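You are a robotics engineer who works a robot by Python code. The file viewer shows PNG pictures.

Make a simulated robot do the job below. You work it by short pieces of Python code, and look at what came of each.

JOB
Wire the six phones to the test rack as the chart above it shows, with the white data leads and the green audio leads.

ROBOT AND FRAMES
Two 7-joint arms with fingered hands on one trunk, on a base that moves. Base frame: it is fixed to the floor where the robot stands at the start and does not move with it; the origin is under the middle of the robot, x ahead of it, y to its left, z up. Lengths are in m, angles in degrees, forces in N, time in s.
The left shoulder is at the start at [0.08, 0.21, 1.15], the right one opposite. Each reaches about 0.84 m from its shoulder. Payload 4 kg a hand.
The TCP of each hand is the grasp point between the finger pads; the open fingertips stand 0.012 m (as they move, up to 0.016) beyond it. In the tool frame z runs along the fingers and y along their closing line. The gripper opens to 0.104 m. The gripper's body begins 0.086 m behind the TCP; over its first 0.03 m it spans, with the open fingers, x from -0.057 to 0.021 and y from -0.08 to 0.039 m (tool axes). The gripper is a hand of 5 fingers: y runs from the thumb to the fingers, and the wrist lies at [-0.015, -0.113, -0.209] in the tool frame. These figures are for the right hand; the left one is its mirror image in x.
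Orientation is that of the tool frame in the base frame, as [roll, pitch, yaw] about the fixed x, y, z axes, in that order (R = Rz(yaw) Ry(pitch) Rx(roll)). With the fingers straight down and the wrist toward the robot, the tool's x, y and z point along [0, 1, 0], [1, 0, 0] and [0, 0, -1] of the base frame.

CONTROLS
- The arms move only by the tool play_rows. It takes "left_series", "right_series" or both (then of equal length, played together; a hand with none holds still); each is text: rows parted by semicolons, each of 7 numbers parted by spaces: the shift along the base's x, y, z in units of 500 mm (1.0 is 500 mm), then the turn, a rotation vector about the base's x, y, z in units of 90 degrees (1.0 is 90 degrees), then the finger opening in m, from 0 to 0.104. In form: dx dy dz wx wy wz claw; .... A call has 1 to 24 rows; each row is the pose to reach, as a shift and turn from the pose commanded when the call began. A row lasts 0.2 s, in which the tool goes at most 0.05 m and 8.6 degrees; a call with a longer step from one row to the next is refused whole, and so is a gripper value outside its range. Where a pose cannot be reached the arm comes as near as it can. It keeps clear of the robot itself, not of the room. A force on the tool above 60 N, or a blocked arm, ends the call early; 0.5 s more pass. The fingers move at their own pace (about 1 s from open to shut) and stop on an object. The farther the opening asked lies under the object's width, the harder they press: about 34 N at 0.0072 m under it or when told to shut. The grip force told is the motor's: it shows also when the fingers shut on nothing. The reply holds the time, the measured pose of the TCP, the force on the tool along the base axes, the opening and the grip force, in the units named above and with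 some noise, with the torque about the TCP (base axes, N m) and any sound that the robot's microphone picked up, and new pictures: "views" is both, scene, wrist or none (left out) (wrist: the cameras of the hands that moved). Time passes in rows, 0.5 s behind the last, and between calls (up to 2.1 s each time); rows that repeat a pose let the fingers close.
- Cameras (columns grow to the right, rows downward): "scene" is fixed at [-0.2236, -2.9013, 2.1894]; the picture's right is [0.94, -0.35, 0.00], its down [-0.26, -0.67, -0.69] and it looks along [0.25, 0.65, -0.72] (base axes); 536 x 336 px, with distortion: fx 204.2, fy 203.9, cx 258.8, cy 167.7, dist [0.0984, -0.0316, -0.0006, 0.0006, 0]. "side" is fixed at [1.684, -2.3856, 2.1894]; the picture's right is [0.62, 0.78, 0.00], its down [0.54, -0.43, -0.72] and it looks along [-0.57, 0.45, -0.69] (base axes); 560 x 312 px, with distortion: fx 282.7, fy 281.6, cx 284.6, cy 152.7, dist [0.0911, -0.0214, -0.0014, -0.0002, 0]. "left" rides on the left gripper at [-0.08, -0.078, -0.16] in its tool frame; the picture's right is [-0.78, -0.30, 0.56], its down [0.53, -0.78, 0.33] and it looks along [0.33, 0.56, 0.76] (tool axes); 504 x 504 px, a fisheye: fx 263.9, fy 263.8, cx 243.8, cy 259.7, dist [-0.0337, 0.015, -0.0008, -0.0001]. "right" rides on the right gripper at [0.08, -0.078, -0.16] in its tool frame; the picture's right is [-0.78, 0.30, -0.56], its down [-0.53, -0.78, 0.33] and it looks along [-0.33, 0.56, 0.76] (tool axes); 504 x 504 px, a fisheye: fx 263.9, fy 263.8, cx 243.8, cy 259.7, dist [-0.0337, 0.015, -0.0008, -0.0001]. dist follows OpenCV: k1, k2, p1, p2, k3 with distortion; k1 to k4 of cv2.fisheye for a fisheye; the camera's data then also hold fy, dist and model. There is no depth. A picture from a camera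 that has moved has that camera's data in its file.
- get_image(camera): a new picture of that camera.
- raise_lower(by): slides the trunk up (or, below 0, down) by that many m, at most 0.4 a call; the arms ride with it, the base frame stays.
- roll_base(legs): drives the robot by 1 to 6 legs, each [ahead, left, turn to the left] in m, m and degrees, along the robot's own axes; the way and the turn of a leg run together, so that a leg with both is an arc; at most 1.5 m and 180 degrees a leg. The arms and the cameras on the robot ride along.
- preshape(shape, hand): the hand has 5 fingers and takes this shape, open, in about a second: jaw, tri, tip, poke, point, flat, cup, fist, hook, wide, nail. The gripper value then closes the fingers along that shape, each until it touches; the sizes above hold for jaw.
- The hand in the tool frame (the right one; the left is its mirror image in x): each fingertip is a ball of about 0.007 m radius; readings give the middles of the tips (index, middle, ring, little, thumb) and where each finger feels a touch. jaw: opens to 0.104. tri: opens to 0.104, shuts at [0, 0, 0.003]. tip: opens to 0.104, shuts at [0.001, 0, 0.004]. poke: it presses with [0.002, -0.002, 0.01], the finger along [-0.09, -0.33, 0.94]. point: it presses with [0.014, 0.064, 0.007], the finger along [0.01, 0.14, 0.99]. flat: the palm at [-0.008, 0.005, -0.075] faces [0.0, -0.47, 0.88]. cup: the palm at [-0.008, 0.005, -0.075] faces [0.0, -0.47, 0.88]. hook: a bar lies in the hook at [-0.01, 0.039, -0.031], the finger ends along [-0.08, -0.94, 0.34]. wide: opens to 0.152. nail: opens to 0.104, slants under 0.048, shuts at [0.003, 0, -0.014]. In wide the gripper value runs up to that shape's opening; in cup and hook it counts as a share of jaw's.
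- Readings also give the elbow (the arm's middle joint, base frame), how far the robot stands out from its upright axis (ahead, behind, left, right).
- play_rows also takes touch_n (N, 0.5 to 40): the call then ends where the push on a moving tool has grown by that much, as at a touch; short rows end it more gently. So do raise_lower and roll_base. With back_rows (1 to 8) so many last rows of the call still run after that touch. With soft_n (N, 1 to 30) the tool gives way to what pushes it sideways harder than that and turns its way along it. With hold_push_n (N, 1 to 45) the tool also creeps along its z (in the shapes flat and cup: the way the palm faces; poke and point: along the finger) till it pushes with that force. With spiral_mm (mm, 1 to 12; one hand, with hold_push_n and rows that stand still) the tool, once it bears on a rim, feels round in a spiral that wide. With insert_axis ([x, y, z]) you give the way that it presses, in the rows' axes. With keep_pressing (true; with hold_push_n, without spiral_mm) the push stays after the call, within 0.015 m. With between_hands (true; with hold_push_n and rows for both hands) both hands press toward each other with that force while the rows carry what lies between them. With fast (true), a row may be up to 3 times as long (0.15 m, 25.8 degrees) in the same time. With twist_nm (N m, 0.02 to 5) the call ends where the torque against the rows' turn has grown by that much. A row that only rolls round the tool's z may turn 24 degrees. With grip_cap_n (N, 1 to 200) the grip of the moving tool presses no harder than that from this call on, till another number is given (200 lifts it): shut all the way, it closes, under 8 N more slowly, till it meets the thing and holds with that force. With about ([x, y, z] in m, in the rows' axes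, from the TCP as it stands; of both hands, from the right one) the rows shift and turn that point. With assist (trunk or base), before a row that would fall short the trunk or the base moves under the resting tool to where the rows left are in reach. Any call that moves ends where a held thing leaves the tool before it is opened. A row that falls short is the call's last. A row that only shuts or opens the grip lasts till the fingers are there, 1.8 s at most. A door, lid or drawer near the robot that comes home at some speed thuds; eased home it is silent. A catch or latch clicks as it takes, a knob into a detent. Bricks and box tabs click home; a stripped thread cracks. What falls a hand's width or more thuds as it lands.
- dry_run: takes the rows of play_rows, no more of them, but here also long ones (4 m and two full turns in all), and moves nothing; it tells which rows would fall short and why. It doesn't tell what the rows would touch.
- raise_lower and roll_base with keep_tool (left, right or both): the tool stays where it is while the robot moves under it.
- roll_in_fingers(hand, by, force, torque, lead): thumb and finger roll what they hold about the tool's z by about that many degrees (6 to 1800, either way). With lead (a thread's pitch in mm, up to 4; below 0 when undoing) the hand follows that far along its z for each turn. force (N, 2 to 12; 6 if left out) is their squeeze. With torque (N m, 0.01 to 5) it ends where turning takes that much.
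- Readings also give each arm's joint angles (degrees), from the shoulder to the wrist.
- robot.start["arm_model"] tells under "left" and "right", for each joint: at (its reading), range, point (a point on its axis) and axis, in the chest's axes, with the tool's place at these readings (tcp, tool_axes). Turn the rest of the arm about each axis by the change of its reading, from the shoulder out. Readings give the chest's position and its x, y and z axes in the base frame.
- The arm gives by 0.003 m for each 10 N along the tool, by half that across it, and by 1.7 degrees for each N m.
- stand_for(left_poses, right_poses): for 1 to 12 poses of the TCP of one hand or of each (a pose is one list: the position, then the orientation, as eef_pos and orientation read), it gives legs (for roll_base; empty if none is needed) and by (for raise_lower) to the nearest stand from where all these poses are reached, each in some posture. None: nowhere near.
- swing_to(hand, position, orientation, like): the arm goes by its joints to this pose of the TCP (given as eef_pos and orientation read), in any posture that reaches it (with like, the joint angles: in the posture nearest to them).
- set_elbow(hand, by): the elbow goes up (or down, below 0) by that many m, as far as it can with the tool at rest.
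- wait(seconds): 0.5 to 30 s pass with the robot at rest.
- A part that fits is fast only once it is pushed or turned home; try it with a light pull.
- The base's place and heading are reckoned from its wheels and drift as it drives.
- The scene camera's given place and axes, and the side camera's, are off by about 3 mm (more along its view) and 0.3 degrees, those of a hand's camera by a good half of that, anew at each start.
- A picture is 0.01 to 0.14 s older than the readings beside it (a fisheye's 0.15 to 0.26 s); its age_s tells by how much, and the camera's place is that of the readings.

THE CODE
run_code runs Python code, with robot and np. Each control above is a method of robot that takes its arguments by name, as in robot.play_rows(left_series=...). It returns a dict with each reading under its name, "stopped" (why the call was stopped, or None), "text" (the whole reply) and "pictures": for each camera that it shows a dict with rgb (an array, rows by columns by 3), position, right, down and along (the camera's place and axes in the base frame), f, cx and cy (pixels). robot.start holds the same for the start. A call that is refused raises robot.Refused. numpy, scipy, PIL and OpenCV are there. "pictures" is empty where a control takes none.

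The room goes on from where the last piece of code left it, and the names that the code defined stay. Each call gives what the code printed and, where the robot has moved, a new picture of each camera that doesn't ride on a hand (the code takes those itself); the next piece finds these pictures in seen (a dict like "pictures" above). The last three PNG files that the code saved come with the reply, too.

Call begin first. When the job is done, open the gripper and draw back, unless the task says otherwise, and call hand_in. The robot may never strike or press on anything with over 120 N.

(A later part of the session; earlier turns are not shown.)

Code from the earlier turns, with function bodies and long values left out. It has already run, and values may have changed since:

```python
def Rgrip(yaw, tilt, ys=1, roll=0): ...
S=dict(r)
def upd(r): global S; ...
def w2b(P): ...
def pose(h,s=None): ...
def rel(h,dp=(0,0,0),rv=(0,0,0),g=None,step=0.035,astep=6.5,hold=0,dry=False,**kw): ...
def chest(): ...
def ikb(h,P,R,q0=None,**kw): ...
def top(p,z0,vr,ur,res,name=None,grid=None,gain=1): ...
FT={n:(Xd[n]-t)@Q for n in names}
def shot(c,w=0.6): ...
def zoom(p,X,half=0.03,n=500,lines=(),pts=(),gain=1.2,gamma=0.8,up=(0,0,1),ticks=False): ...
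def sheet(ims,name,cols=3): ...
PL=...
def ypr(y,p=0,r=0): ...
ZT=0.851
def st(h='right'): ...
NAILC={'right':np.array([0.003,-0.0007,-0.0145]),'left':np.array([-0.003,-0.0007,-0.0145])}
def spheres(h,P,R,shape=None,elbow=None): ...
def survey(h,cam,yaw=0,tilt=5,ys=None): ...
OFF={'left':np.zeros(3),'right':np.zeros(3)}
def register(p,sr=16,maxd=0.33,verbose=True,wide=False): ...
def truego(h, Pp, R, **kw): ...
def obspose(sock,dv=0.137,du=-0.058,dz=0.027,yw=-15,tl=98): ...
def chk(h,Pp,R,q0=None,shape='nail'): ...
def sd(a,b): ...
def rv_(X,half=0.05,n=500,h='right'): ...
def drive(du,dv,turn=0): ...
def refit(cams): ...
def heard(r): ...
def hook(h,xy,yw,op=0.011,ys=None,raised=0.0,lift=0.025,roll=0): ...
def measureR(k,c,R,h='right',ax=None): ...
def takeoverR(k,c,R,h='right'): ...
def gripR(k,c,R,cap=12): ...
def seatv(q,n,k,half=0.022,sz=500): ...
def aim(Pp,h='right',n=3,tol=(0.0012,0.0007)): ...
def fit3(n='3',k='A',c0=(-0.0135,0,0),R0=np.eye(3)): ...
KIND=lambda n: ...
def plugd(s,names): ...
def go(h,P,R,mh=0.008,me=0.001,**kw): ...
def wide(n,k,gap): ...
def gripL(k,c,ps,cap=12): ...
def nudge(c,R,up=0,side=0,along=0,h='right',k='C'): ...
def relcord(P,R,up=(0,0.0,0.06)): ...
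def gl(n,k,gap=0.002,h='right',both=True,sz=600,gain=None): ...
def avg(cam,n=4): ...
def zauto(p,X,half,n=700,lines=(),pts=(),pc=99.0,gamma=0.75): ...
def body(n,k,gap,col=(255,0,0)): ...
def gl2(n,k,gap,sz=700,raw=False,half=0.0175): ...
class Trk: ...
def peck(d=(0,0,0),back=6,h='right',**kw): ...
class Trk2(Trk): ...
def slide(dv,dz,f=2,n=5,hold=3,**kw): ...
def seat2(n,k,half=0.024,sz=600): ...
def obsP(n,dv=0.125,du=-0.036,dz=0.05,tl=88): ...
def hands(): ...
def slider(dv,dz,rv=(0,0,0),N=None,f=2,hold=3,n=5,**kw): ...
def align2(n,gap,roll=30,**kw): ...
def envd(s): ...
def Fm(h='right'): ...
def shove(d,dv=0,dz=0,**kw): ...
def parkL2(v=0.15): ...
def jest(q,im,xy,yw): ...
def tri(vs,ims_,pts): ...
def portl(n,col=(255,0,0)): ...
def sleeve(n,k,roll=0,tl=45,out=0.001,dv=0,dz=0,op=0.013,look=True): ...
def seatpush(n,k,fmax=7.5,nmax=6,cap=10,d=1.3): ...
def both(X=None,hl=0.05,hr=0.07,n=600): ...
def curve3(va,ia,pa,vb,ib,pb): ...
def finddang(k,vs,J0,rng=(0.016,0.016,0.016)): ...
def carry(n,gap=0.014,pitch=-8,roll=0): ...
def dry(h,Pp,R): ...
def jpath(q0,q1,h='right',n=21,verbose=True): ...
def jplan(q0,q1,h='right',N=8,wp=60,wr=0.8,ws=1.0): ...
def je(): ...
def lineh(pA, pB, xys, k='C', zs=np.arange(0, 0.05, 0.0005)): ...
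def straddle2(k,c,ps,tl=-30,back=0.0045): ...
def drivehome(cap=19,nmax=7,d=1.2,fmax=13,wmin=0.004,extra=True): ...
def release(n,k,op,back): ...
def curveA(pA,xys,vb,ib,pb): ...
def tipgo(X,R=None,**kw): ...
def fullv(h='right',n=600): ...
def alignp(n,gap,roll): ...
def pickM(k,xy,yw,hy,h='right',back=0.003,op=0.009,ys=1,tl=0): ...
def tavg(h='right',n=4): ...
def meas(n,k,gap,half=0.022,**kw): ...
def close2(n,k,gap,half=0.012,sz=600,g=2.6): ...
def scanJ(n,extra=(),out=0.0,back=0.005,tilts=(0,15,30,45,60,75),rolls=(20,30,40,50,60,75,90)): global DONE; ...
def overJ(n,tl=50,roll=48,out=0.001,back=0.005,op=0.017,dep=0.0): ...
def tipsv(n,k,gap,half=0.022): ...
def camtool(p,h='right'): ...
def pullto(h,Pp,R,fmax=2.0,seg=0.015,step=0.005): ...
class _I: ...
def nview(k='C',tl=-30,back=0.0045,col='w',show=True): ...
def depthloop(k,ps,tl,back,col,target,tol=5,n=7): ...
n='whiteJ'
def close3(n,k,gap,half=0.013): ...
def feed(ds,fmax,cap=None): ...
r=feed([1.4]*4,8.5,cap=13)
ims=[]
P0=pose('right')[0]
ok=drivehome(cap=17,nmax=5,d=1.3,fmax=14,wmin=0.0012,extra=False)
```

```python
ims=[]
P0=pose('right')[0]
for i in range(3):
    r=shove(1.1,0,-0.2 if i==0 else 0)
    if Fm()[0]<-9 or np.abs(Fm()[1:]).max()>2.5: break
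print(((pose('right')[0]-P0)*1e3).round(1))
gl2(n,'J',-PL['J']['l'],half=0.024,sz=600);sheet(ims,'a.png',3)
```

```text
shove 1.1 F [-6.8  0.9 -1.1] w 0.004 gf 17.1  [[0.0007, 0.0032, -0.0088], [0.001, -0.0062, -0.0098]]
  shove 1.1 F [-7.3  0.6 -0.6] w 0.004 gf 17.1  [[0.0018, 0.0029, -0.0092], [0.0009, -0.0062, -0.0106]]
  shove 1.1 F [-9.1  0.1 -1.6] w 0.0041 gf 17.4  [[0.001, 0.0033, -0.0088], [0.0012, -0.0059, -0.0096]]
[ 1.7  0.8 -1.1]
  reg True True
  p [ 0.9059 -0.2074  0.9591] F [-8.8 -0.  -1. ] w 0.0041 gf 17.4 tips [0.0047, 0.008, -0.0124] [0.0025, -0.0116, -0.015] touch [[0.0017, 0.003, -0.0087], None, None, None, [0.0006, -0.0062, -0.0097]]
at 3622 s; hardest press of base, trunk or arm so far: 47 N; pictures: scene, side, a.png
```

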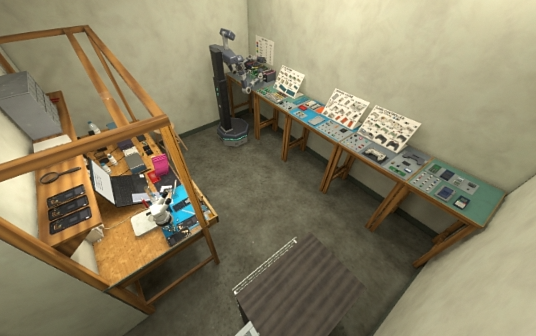

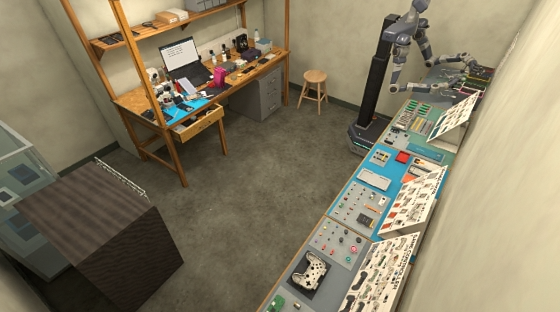

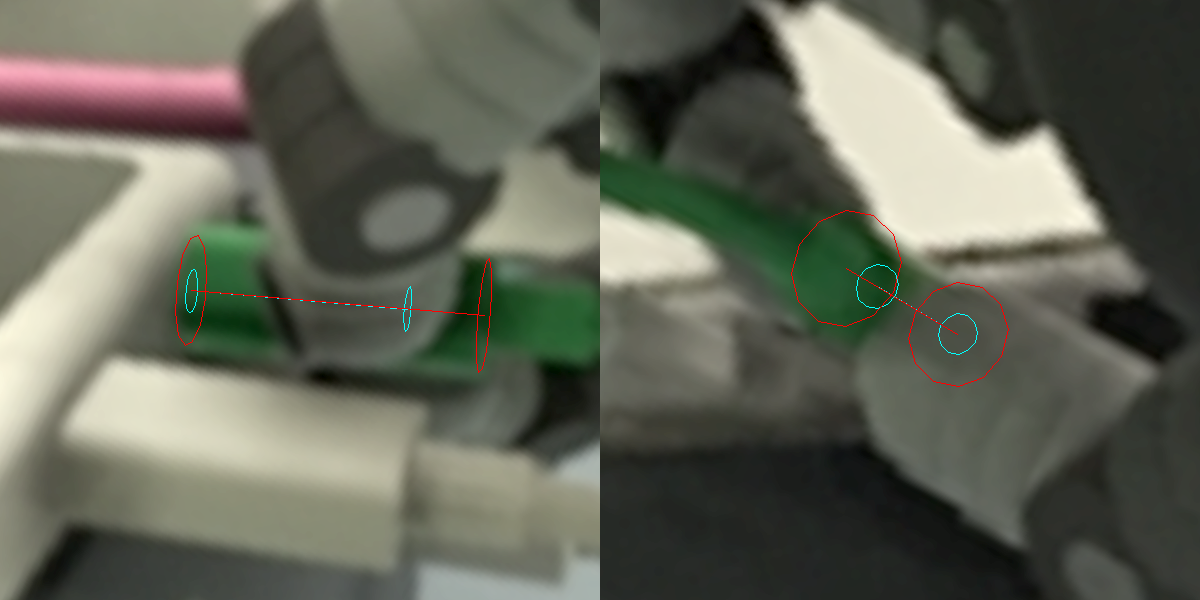

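```python
ims=[]
upc=ypr(0,0,48)[:,2]
release(n,'J',0.017,tuple(upc*0.008+[-0.016,0,0]))
rel('right',upc*0.012+[-0.03,0,0.004],step=0.006,hold=1);st()
x=avg('left',4);print(x['ok'])
ims.append(zauto(x,FT[n]+[-0.02,-0.01,0],0.045,700,lines=body(n,'J',-PL['J']['l'],(0,255,255))+body('pinkC','C',-PL['C']['l'],(0,255,255))+body('whiteC','C',-PL['C']['l'],(0,255,255))))
fullv('right',700);sheet(ims,'a.png',2)
```

```text
p [ 0.9077 -0.2086  0.9601] F [-0.7  0.2 -0. ] w 0.0172 gf 0.2 tips [0.0031, 0.0156, -0.0131] [0.0022, -0.0156, -0.0148] touch None
  hands 0.061
  p [ 0.8919 -0.2142  0.966 ] F [0.4 0.2 1.9] w 0.0172 gf 0.1 tips [0.0031, 0.0156, -0.0131] [0.0022, -0.0156, -0.0148] touch None
  p [ 0.8642 -0.2236  0.9784] F [ 0.1 -0.1 -0.6] w 0.0172 gf 0.2 tips [0.0031, 0.0156, -0.0131] [0.0022, -0.0156, -0.0148] touch None
True
at 3627 s; hardest press of base, trunk or arm so far: 47 N; pictures: scene, side, a.png
```

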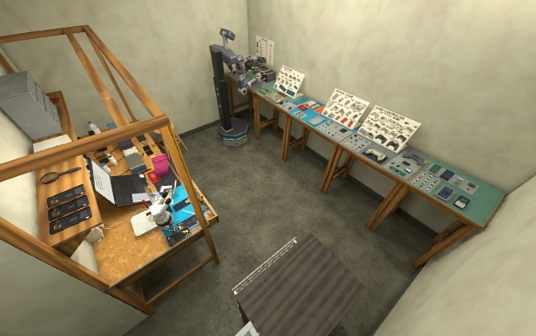

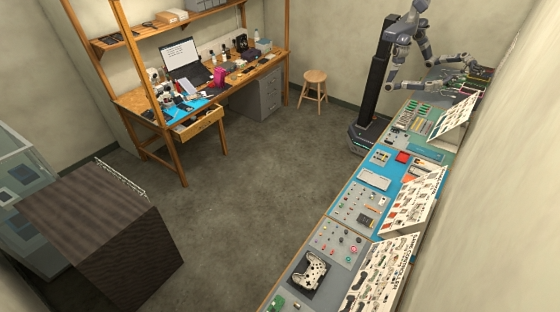

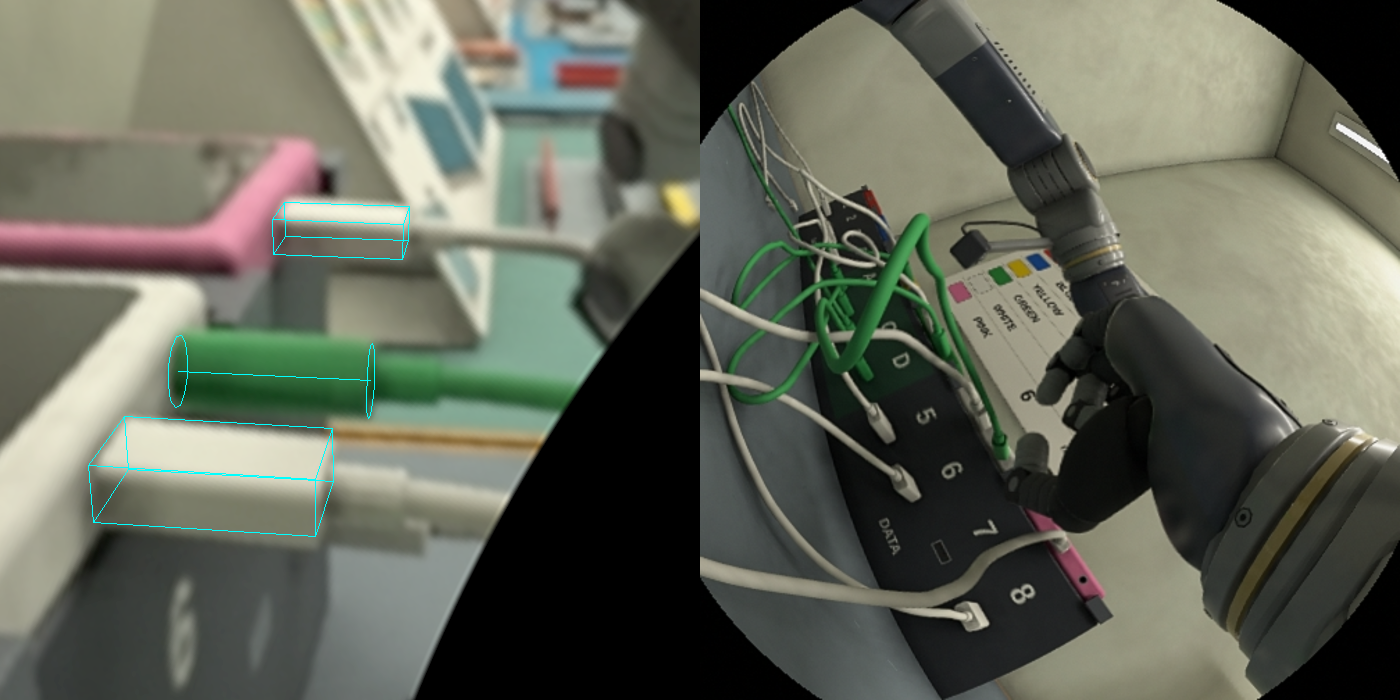

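```python
ims=[]
P,R=pose('right');go('right',P+[-0.01,0,0.055],Rgrip(0,55,1,25),step=0.012);st()
parkL2(0.17);print(S['left_joint angles'],w2b(S['left_elbow']))
truego('right',[0.80,-0.15,1.06],Rgrip(0,25,1),g=0.03);je()
pA=register(survey('right',(0.66,-0.03,1.13),yaw=5,tilt=12));top(pA,ZT+0.003,(-0.14,0.30),(0.54,0.92),0.0004,'a.png',0.02,gain=1.2);print(hands())
```

```text
p [ 0.8541 -0.2245  1.0325] F [0.  0.  0.4] w 0.0172 gf 0.0 tips [0.0031, 0.0156, -0.0131] [0.0022, -0.0156, -0.0148] touch None
[59.2, 41.5, -20.2, 91.8, 85.1, -81.9, -127.0] [0.5105 0.1787 0.9706]
  q [ 11.  58. -47. 101.  55. -88. -36.] elb [ 0.647 -0.468  1.035] w 0.031 0.0
reg right 2 0 dTCP mm [-2.1  0.5  1.6] drot [ 0. -0.  0.] med 0.44
0.042
at 3640 s; hardest press of base, trunk or arm so far: 47 N; pictures: scene, side, a.png
```

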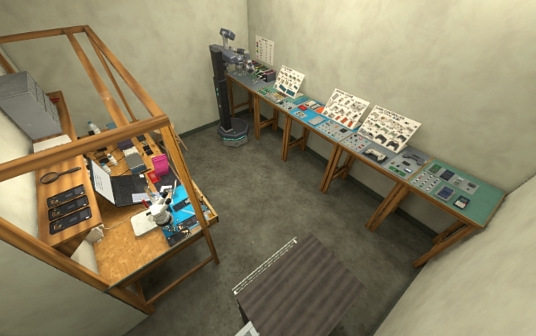

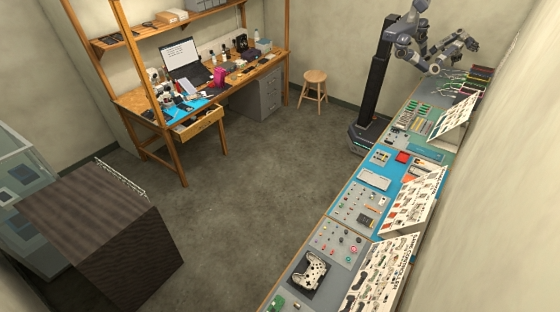

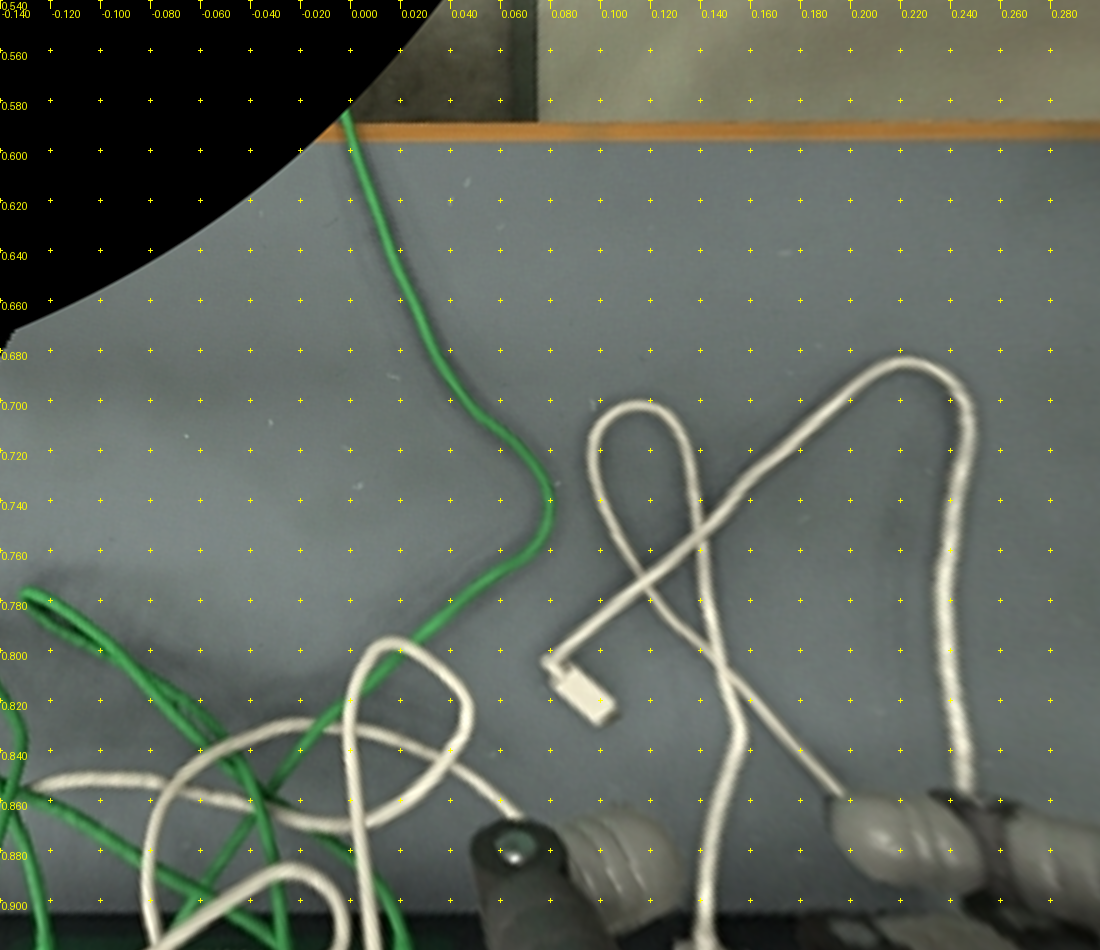

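```python
ims=[]
pB=register(survey('right',(0.68,-0.14,1.05),yaw=15,tilt=25));print(hands())
Y=lineh(pA,pB,[(0.79,0.098),(0.762,0.130),(0.742,0.152),(0.733,0.160),(0.722,0.173),(0.70,0.198)])
top(pB,ZT+0.003,(-0.04,0.34),(0.62,0.92),0.0004,'a.png',0.02,gain=1.2)
for y in (100,115,132):
    chk('left',[0.733,0.155,ZT+0.015],Rgrip(y,0,-1),np.array([12.8,23.5,-50.0,127.2,8.9,-105.8,20.4]))
    chk('left',[0.72,0.10,1.03],Rgrip(y,0,-1),np.array([12.8,23.5,-50.0,127.2,8.9,-105.8,20.4]))
```

```text
register: too few 0 1
0.141
(0.79, 0.098) [0.7891 0.0971 0.856 ] h mm 5.0 180
(0.762, 0.13) [0.7589 0.1252 0.8625] h mm 11.5 177
(0.742, 0.152) [0.7399 0.1475 0.861 ] h mm 10.0 183
(0.733, 0.16) [0.7315 0.1563 0.8595] h mm 8.5 171
(0.722, 0.173) [0.7209 0.1694 0.859 ] h mm 8.0 177
(0.7, 0.198) [0.7   0.198 0.854] h mm 3.0 156
left e 0.0 m 30.7 [ 51.   0. -16. 116.  14. -82. -21.] elb [0.4  0.01 0.91] {'table': 0.006}
left e 0.0 m 14.4 [ 86.  68. -74. 133.  54. -92.  46.] elb [0.42 0.3  1.09] {'wall': -0.013}
left e 0.0 m 28.7 [ 50.  -2. -22. 118.   1. -80.  -2.] elb [0.39 0.   0.91] {'table': 0.006}
left e 0.0 m 13.3 [ 81.  80. -80. 134.  53. -94.  72.] elb [0.45 0.31 1.15] {'wall': -0.03}
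left e 0.0 m 28.9 [ 49.  -2. -29. 118. -15. -82.  20.] elb [0.39 0.01 0.91] {'table': 0.006}
left e 0.0 m 11.0 [ -43.   46.   56.  132.  -55. -104.  -14.] elb [ 0.55 -0.14  0.99] {}
at 3643 s; hardest press of base, trunk or arm so far: 47 N; pictures: scene, side, a.png
```

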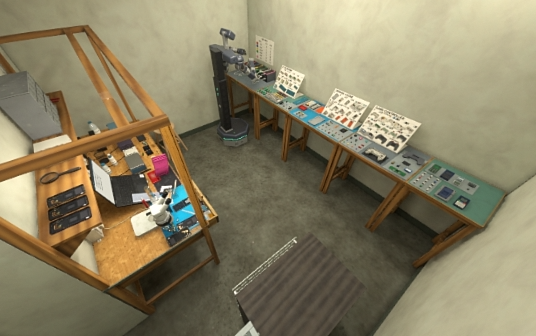

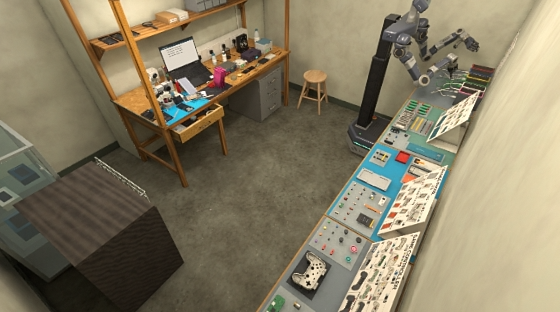

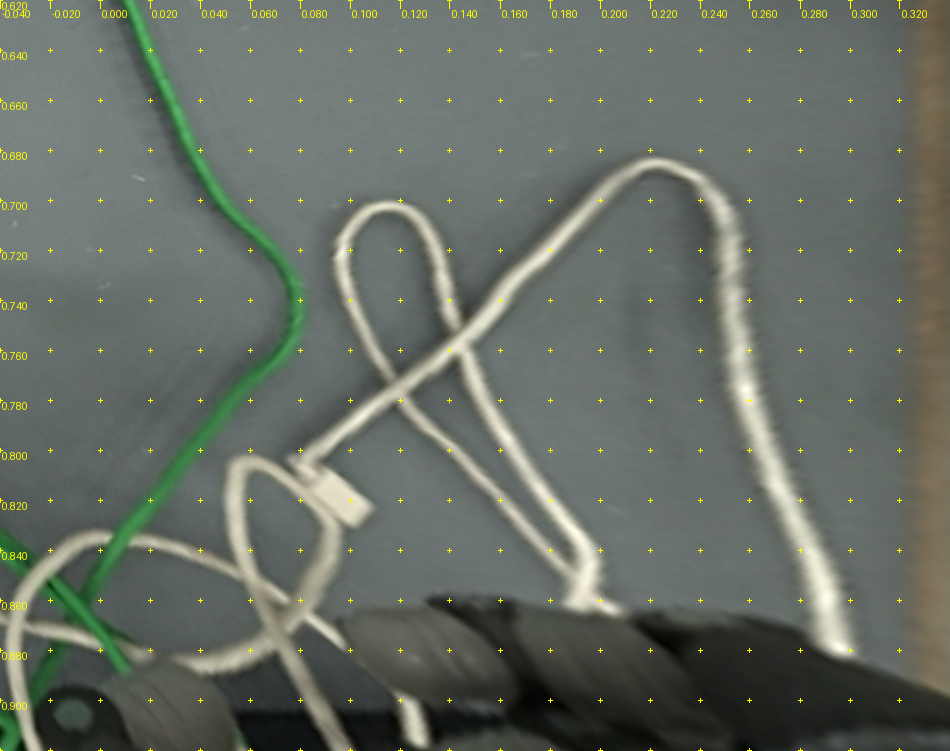

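```python
def chkz(h,Pp,R,dz=0,du=0,dv=0,q0=None,tag=''):
    d=np.array([du,dv,dz]);P=np.array(Pp)-R@NAILC[h];q,e,m,pts=ikb(h,P-d,R,q0);pts=pts+d;s=spheres(h,P,R,'nail',elbow=pts[3]);print(tag,h,'e',round(e,3),'m',round(m),q.round(),'elb',pts[3].round(2),{k:round(float(v),3) for k,v in envd(s).items() if v<0.02});return s,q
qL=np.array([12.8,23.5,-50.0,127.2,8.9,-105.8,20.4]);qR=np.array([19,40,-39,88,73,-101,-18.])
for dz in (0,0.1,0.15):
    print('dz',dz)
    s,q=chkz('left',[0.7315,0.156,ZT+0.012],Rgrip(132,0,-1),dz,q0=qL,tag='hook')
    s,q=chkz('left',[0.71,0.13,0.93],Rgrip(130,0,-1),dz,q0=q,tag='mid ')
    sl,q=chkz('left',[0.70,0.12,1.01],Rgrip(125,0,-1),dz,q0=q,tag='up  ')
    sr,q=chkz('right',[0.735,0.065,0.94],Rgrip(-25,-30,1),dz,q0=qR,tag='take');print('    gap',round(sd(sl,sr),3))
    sr,q=chkz('right',FT['blueC']+[-0.0155,0,0],Rgrip(0,60,1),dz,q0=np.array([26,31,-59,101,30,-52,-68.]),tag='ins ')
    sr,q=chkz('right',FT['redC']+[-0.0155,0,0],Rgrip(0,60,1),dz,q0=q,tag='red ')
    Pl,Rl=obspose('blueC',dv=0.13,du=-0.038,dz=0.055,tl=88);s,q=chkz('left',Pl+Rl@NAILC['left'],Rl,dz,q0=np.array([59,41,-20,92,85,-82,-127.]),tag='obs ')
```

```text
dz 0
hook left e 0.0 m 29 [ 49.  -2. -28. 118. -14. -81.  20.] elb [0.39 0.   0.91] {'table': 0.003}
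mid  left e 0.0 m 17 [ 42.   3. -26. 130. -14. -98.  20.] elb [0.41 0.02 0.91] {}
up   left e 0.062 m 3 [  11.   22.    7.  137.  -16. -112.    6.] elb [0.51 0.03 0.92] {}
take right e 0.0 m 49 [-20.  56. -47.  58.  70. -66.  -1.] elb [ 0.64 -0.34  1.03] {}
    gap 0.029
ins  right e 0.0 m 50 [-32.  56. -48.  52.  -1. -38. -27.] elb [ 0.62 -0.29  1.03] {'rack': 0.004}
red  right e 0.0 m 6 [-55.  74. -44.   8.  -6. -22. -16.] elb [ 0.59 -0.18  1.11] {'rack': 0.004}
obs  left e 0.0 m 13 [  39.   49.  -13.   60.   95.  -80. -159.] elb [0.58 0.16 1.  ] {}
dz 0.1
hook left e 0.0 m 43 [ 49. -10. -24. 104. -17. -59.  21.] elb [ 0.36 -0.03  1.02] {'table': 0.003}
mid  left e 0.0 m 28 [ 44. -13. -24. 119. -17. -71.  19.] elb [ 0.35 -0.03  1.02] {}
up   left e 0.0 m 16 [ 42.  -5. -24. 131. -13. -91.  13.] elb [ 0.38 -0.    1.01] {}
take right e 0.0 m 44 [-24.  49. -43.  46.  69. -57. -15.] elb [ 0.61 -0.33  1.1 ] {}
    gap 0.029
ins  right e 0.0 m 35 [-38.  51. -42.  37. -19. -24. -15.] elb [ 0.6  -0.28  1.11] {'rack': 0.004}
red  right e 0.207 m 3 [-63.  73. -47.   5. -57.  -9.  42.] elb [ 0.56 -0.16  1.21] {'rack': 0.004}
obs  left e 0.032 m 3 [  36.   43.   -7.   50.   93.  -82. -169.] elb [0.57 0.13 1.08] {}
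dz 0.15
hook left e 0.0 m 53 [ 48. -11. -23.  94. -18. -50.  24.] elb [ 0.36 -0.03  1.07] {'table': 0.003}
mid  left e 0.0 m 36 [ 43. -16. -21. 111. -18. -61.  21.] elb [ 0.34 -0.04  1.07] {}
up   left e 0.0 m 22 [ 41. -13. -21. 125. -13. -77.  13.] elb [ 0.35 -0.03  1.07] {}
take right e 0.0 m 34 [-28.  48. -39.  36.  72. -53. -25.] elb [ 0.6  -0.32  1.14] {}
    gap 0.029
ins  right e 0.0 m 22 [-44.  50. -32.  24. -43. -15.   3.] elb [ 0.58 -0.26  1.15] {'rack': 0.004}
red  right e 0.257 m 3 [-66.  69. -55.   5. -83.  -9.  78.] elb [ 0.54 -0.16  1.24] {'rack': 0.004}
obs  left e 0.08 m 3 [  34.   42.   -3.   42.   91.  -83. -169.] elb [0.57 0.12 1.12] {}
at 3643 s; hardest press of base, trunk or arm so far: 47 N; pictures: none, as the robot has not moved
```

```python
qo=np.array([59,41,-20,92,85,-82,-127.])
for dv,dz in ((0.09,0.12),(0.09,0.0)):
    print('dv',dv,'dz',dz)
    s,q=chkz('left',[0.7315,0.156,ZT+0.012],Rgrip(132,0,-1),dz,0,dv,q0=qL,tag='hook')
    sl,q=chkz('left',[0.70,0.12,1.01],Rgrip(125,0,-1),dz,0,dv,q0=q,tag='up  ')
    sr,q=chkz('right',[0.735,0.065,0.94],Rgrip(-25,-30,1),dz,0,dv,q0=qR,tag='take');print('    gap',round(sd(sl,sr),3))
    sb,q=chkz('right',FT['blueC']+[-0.0155,0,0],Rgrip(0,60,1),dz,0,dv,q0=np.array([26,31,-59,101,30,-52,-68.]),tag='blue')
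    sr,q=chkz('right',FT['redC']+[-0.0155,0,0],Rgrip(0,60,1),dz,0,dv,q0=q,tag='red ')
    sj,q=chkz('right',FT['blueJ']+[-0.017,0,0],Rgrip(0,55,1,48),dz,0,dv,q0=np.array([-4,15,-15,88,87,-34,-109.]),tag='bluJ')
    for nn,ss in (('blueC',sb),('blueJ',sj)):
        for yw,tl in ((-15,88),(-5,80)):
            Pl,Rl=obspose(nn,dv=0.13,du=-0.038,dz=0.055,tl=tl,yw=yw);s,q=chkz('left',Pl+Rl@NAILC['left'],Rl,dz,0,dv,q0=qo,tag='obs '+nn);print('    gap',round(sd(s,ss),3))
```

```text
dv 0.09 dz 0.12
hook left e 0.0 m 45 [ 45. -16. -37. 102. -33. -59.  41.] elb [0.34 0.05 1.04] {'table': 0.003}
up   left e 0.0 m 18 [ 49. -15. -53. 129. -33. -87.  28.] elb [0.35 0.05 1.04] {}
take right e 0.0 m 52 [ -7.  39. -48.  60.  68. -63. -19.] elb [ 0.59 -0.31  1.09] {}
    gap 0.029
blue right e 0.0 m 55 [-21.  37. -45.  57. -11. -24. -32.] elb [ 0.57 -0.27  1.08] {'rack': 0.004}
red  right e 0.0 m 28 [-42.  51. -34.  30. -28. -19. -11.] elb [ 0.58 -0.17  1.13] {'rack': 0.004}
bluJ right e 0.007 m 3 [ -64.   36.   71.   45.   93.  -48. -169.] elb [ 0.47 -0.15  1.08] {'rack': 0.005, 'plugs': 0.017}
obs blueC left e 0.022 m 3 [  28.   34.   -9.   61.   92.  -71. -169.] elb [0.55 0.18 1.07] {}
    gap 0.043
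obs blueC left e 0.0 m 9 [  32.   36.  -19.   61.   89.  -58. -163.] elb [0.55 0.2  1.07] {}
    gap 0.053
obs blueJ left e 0.016 m 3 [  26.   33.  -11.   64.   92.  -67. -169.] elb [0.55 0.17 1.06] {}
    gap 0.059
obs blueJ left e 0.0 m 11 [  31.   34.  -22.   63.   88.  -54. -161.] elb [0.55 0.19 1.07] {}
    gap 0.068
dv 0.09 dz 0.0
hook left e 0.0 m 27 [ 45.  -7. -45. 120. -28. -86.  36.] elb [0.37 0.09 0.91] {'table': 0.003}
up   left e 0.001 m 3 [ -55.   29.   48.  137.  -49. -112.    3.] elb [ 0.48 -0.01  0.94] {}
take right e 0.0 m 44 [ -2.  50. -54.  74.  73. -71.  -2.] elb [ 0.63 -0.32  1.01] {}
    gap 0.029
blue right e 0.0 m 71 [-15.  46. -50.  73.   4. -43. -38.] elb [ 0.61 -0.28  0.99] {'rack': 0.004}
red  right e 0.0 m 48 [-33.  56. -46.  50.  -2. -38. -28.] elb [ 0.62 -0.19  1.03] {'rack': 0.004}
bluJ right e 0.0 m 37 [ -47.   24.   20.   71.   96.  -22. -135.] elb [ 0.48 -0.23  0.93] {'rack': 0.005, 'plugs': 0.017}
obs blueC left e 0.0 m 20 [  34.   43.  -18.   73.   92.  -68. -152.] elb [0.57 0.22 0.97] {}
    gap 0.043
obs blueC left e 0.0 m 31 [  38.   46.  -28.   72.   85.  -58. -141.] elb [0.57 0.24 0.99] {}
    gap 0.053
obs blueJ left e 0.0 m 21 [  33.   42.  -21.   76.   90.  -65. -151.] elb [0.57 0.21 0.97] {}
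    gap 0.059
obs blueJ left e 0.0 m 34 [  37.   45.  -31.   75.   84.  -54. -138.] elb [0.57 0.23 0.98] {}
    gap 0.068
at 3643 s; hardest press of base, trunk or arm so far: 47 N; pictures: none, as the robot has not moved
```

```python
print(S['stands out'])
truego('right',[0.76,-0.22,1.07],Rgrip(0,25,1),g=0.03)
go('left',np.array([0.80,0.02,1.10]),Rgrip(25,45,-1));print(S['left_joint angles'],w2b(S['left_elbow']),hands())
s=spheres('left',*pose('left'),elbow=w2b(S['left_elbow']));print(envd(s))
```

```text
[0.554, 0.27, 0.545, 0.277]
goto err [-0.0017  0.004   0.0004]
[45.7, 45.5, -34.2, 130.0, 47.1, -100.9, -47.9] [0.5562 0.167  0.9824] 0.12
{'rack': np.float64(0.16547311708867402), 'table': np.float64(0.08198204704634679), 'wall': np.float64(0.11596926461509532), 'board': np.float64(0.4833708018675429), 'board2': np.float64(0.4787164784770629), 'bits': np.float64(0.47192852342555563), 'plugs': np.float64(0.1538668330411662)}
at 3648 s; hardest press of base, trunk or arm so far: 47 N; pictures: scene, side
```

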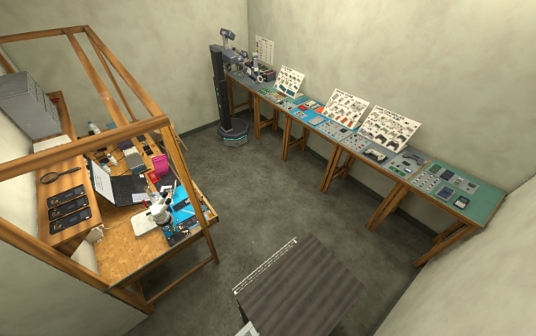

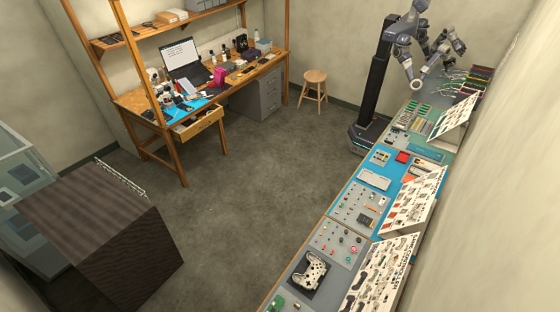

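```python
upd(robot.set_elbow(hand='left',by=-0.04));print(w2b(S['left_elbow']))
drive(0,0.07);print(w2b(S['left_elbow']),hands())
refit([(0.70,-0.24,1.08),(0.70,-0.14,1.08),(0.71,-0.06,1.08)]);print(chest()[0],hands())
p=register(shot('right'));print(OFF)
```

```text
[0.584  0.063  0.9609]
[ 0.3344 -0.1181  1.2084] [0.483, 0.27, 0.318, 0.376]
[0.5837 0.1359 0.9637] 0.121
views 3 obs [3, 2, 3] mount [ 0. -0. -0.  0.  0.  0.] yaw -0.02 shift [ 0.0003  0.0008 -0.0001] med 0.020950959987658283
[ 0.3343 -0.1189  1.2084] 0.029
reg right 3 15 dTCP mm [-0.2 -0.6  1. ] drot [-0.02  0.01 -0.  ] med 0.21
{'left': array([0., 0., 0.]), 'right': array([-0.0001, -0.0007,  0.0007])}
at 3658 s; hardest press of base, trunk or arm so far: 47 N; pictures: scene, side
```

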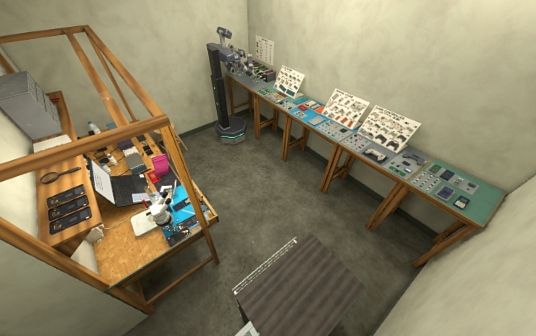

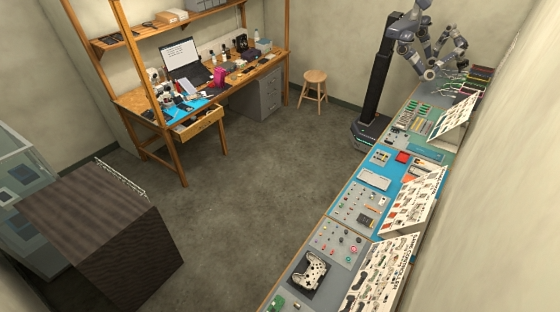

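```python
ims=[]
truego('right',[0.78,-0.17,1.02],Rgrip(10,25,1),g=0.03)
upd(robot.raise_lower(by=0.11));print(chest()[0],w2b(S['left_elbow']))
truego('right',[0.78,-0.15,1.04],Rgrip(15,25,1),g=0.03)
go('left',np.array([0.78,0.13,1.08]),Rgrip(60,25,-1));print(S['left_joint angles'],w2b(S['left_elbow']))
truego('left',[0.74,0.155,0.97],Rgrip(100,0,-1),g=0.011);print(S['left_joint angles'],w2b(S['left_elbow']))
truego('left',[0.7315,0.156,0.91],Rgrip(130,0,-1),g=0.011,hold=1);print(S['left_joint angles'],w2b(S['left_elbow']))
ql=register(shot('left'));ims.append(top(ql,ZT+0.0085,(0.04,0.24),(0.66,0.86),0.0003,None,0.02));qr=register(shot('right'));ims.append(top(qr,ZT+0.0085,(0.04,0.24),(0.66,0.86),0.0003,None,0.02));sheet(ims,'a.png')
```

```text
[ 0.3362 -0.1201  1.3165] [0.5823 0.1381 1.0741]
[14.0, 15.9, -4.7, 127.6, 7.1, -99.9, -42.0] [0.4794 0.1057 1.0242]
[17.0, -4.9, 1.4, 120.0, 4.6, -78.2, -6.9] [0.3744 0.0752 1.019 ]
[13.4, -10.8, -8.5, 111.8, -23.6, -70.9, 37.7] [0.3418 0.0752 1.0265]
reg left 9 22 dTCP mm [ 2.1 -1.4  0.8] drot [-0.17  0.    0.2 ] med 0.31
reg right 2 0 dTCP mm [ 1.5  0.5 -1.5] drot [0.02 0.   0.01] med 0.35
at 3670 s; hardest press of base, trunk or arm so far: 47 N; pictures: scene, side, a.png
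```

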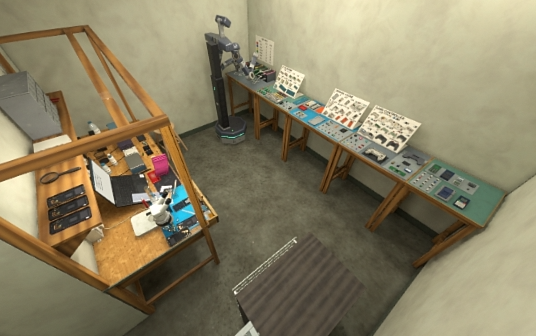

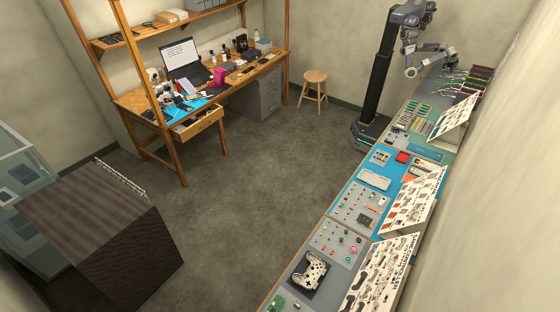

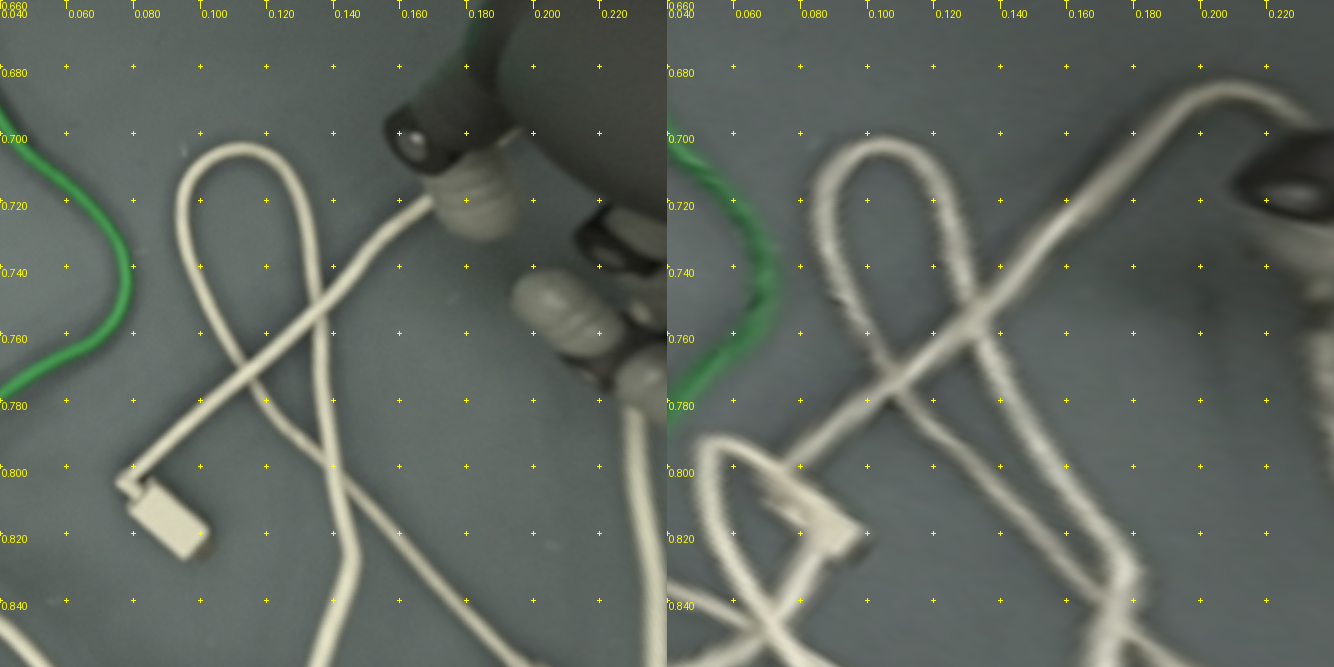

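```python
ims=[]
hook('left',(0.731,0.1553),133,op=0.012,ys=-1,raised=0.003,lift=0.012);q=fullv('left',500);st('left')
sheet(ims,'a.png')
```

```text
hook err mm [ 0.1 -3.1  0. ] True
  hook err mm [ 1.2 -0.6  0. ] True
  p [0.7266 0.1559 0.8441] F [0.4 0.4 1.9] w 0.0129 gf 0.1 tips [-0.003, 0.0131, -0.0137] [-0.001, -0.0142, -0.0147] touch [[-0.0066, 0.0152, -0.0072], None, None, None, [-0.0019, -0.0132, -0.0065]]
  p [0.7262 0.1581 0.846 ] F [-0.   0.  -0.2] w 0.0 gf 6.2 tips [-0.0041, 0.005, -0.0121] [-0.0034, -0.0089, -0.0146] touch None
  p [0.727  0.1572 0.8591] F [ 0.  -0.2 -0.1] w 0.0 gf 6.6 tips [-0.0041, 0.005, -0.0121] [-0.002, -0.01, -0.0139] touch None
at 3681 s; hardest press of base, trunk or arm so far: 47 N; pictures: scene, side, a.png
```

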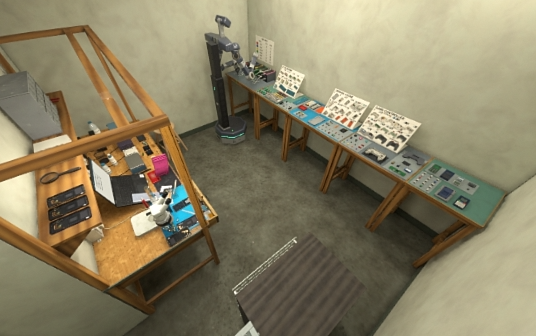

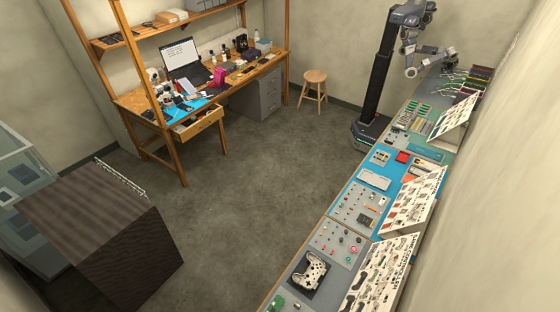

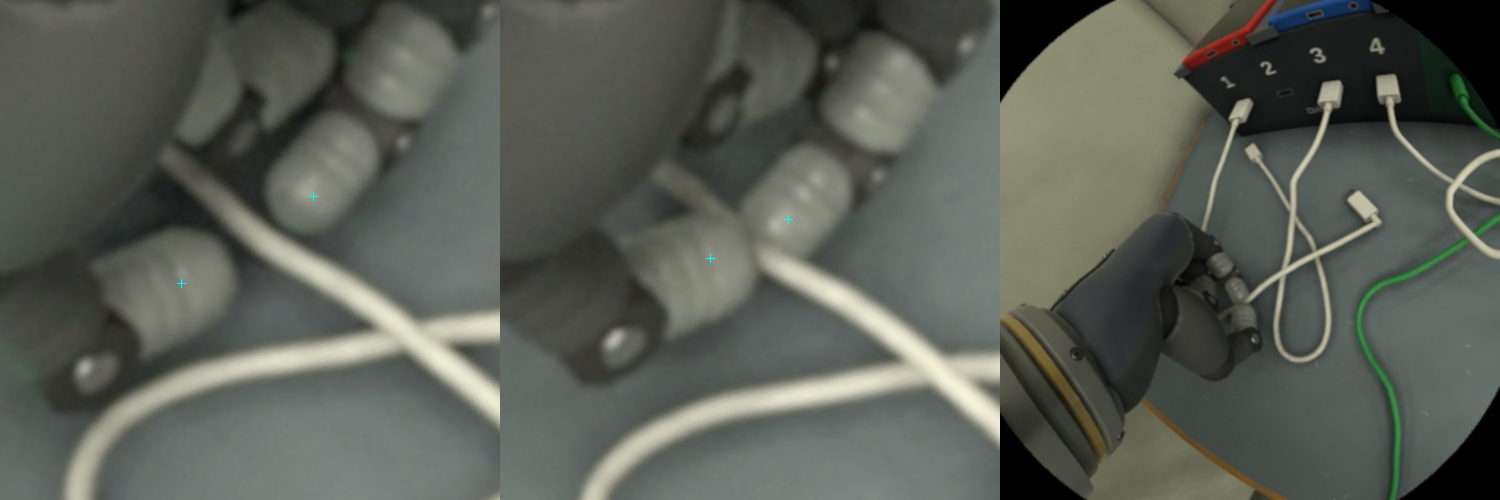

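```python
ims=[]
ok=pullto('left',[0.688,0.163,ZT+0.028],Rgrip(130,0,-1),seg=0.025)
q=register(shot('left'),verbose=False);ims.append(top(q,ZT+0.003,(0.02,0.22),(0.66,0.86),0.0003,None,0.02));sheet(ims,'a.png')
```

```text
pull [0.8, 0.2] OK [0.684 0.165 0.863] elb [0.29 0.06 1.05]
at 3685 s; hardest press of base, trunk or arm so far: 47 N; pictures: scene, side, a.png
```

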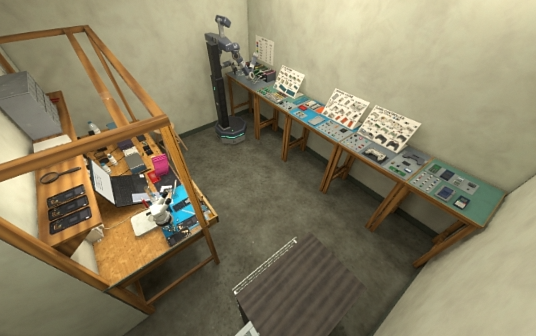

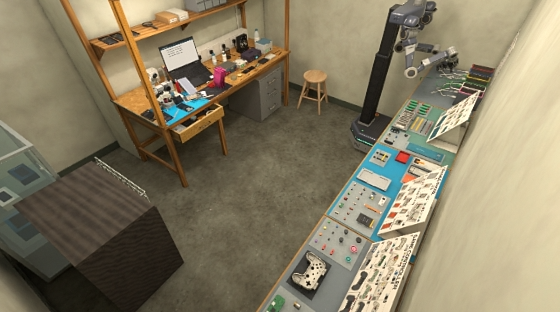

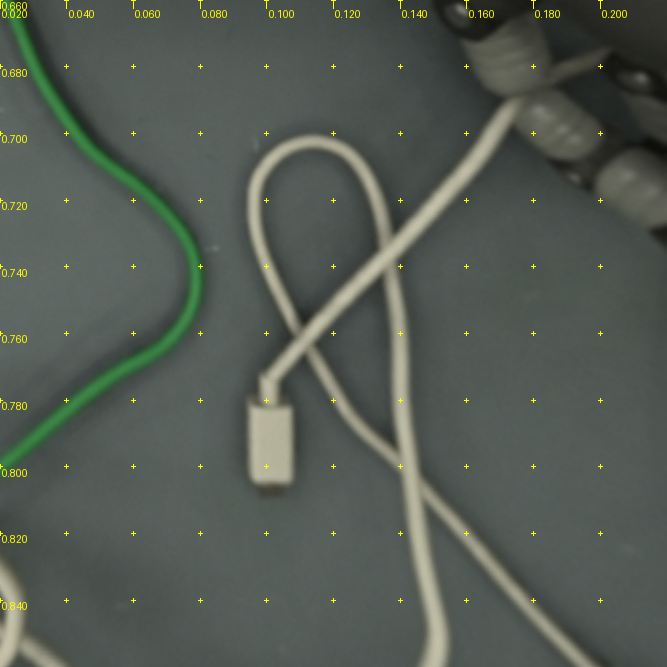

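```python
ims=[]
ok=pullto('left',[0.690,0.155,0.96],Rgrip(128,0,-1),seg=0.04)
ok=ok and pullto('left',[0.69,0.13,1.025],Rgrip(125,0,-1),seg=0.04);upd(robot.wait(seconds=1));print(S['left_joint angles'])
ql=register(shot('left'),verbose=False);qr=register(shot('right'),verbose=False);print(ql['ok'],qr['ok'])
ia=zoom(ql,[0.735,0.085,0.965],0.05,600);ib=zoom(qr,[0.735,0.085,0.965],0.05,600);ims+=[ia,ib];sheet(ims,'a.png',2)
print(ql['position'],qr['position'])
```

```text
pull [0.2, 0.6, 0.5] OK [0.687 0.157 0.946] elb [0.32 0.07 1.04]
  pull [0.3, 0.2] OK [0.688 0.133 1.009] elb [0.35 0.08 1.02]
[10.0, -8.2, -10.2, 134.9, -21.7, -94.6, 27.3]
False True
[0.6707 0.0263 1.1686] [ 0.6743 -0.2597  1.1389]
at 3697 s; hardest press of base, trunk or arm so far: 47 N; pictures: scene, side, a.png
```

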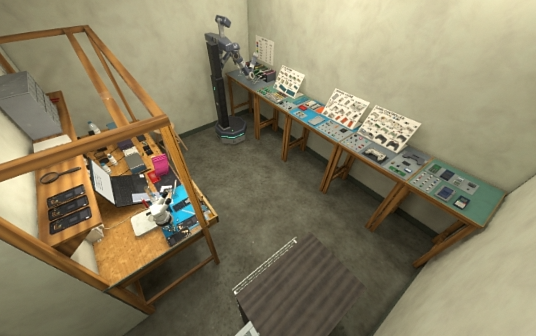

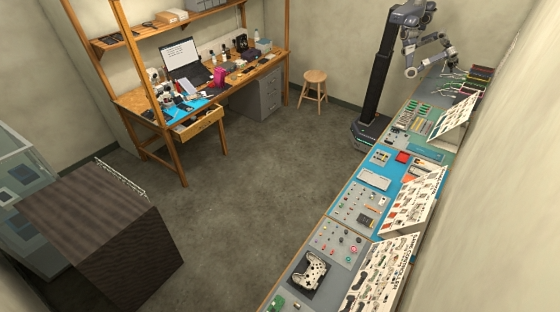

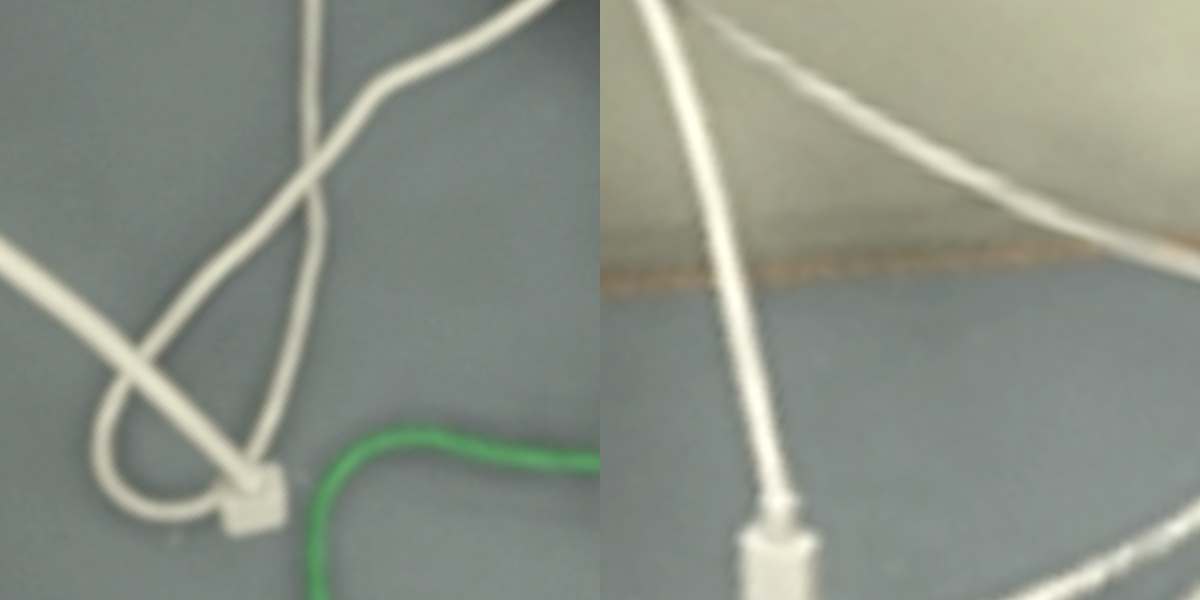

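```python
ims=[]
X=tri([ql,qr],[ia,ib],[(250,478),(178,497)]);print('joint',X)
ok=pullto('left',[0.76,0.137,1.02],Rgrip(125,0,-1),seg=0.04);upd(robot.wait(seconds=1))
ok=ok and pullto('left',[0.76,0.137,0.91],Rgrip(125,0,-1),seg=0.06)
q=register(shot('left'),verbose=False);ims.append(top(q,ZT+0.003,(0.0,0.2),(0.70,0.90),0.0003,None,0.02));rv_([0.80,0.08,0.875],0.06,667);sheet(ims,'a.png')
```

```text
joint [0.7127 0.077  0.9339]
  pull [0.3, 0.2] OK [0.756 0.139 1.005] elb [0.43 0.1  1.02]
  pull [0.3, 0.5] OK [0.757 0.14  0.896] elb [0.36 0.08 1.02]
at 3710 s; hardest press of base, trunk or arm so far: 47 N; pictures: scene, side, a.png
```

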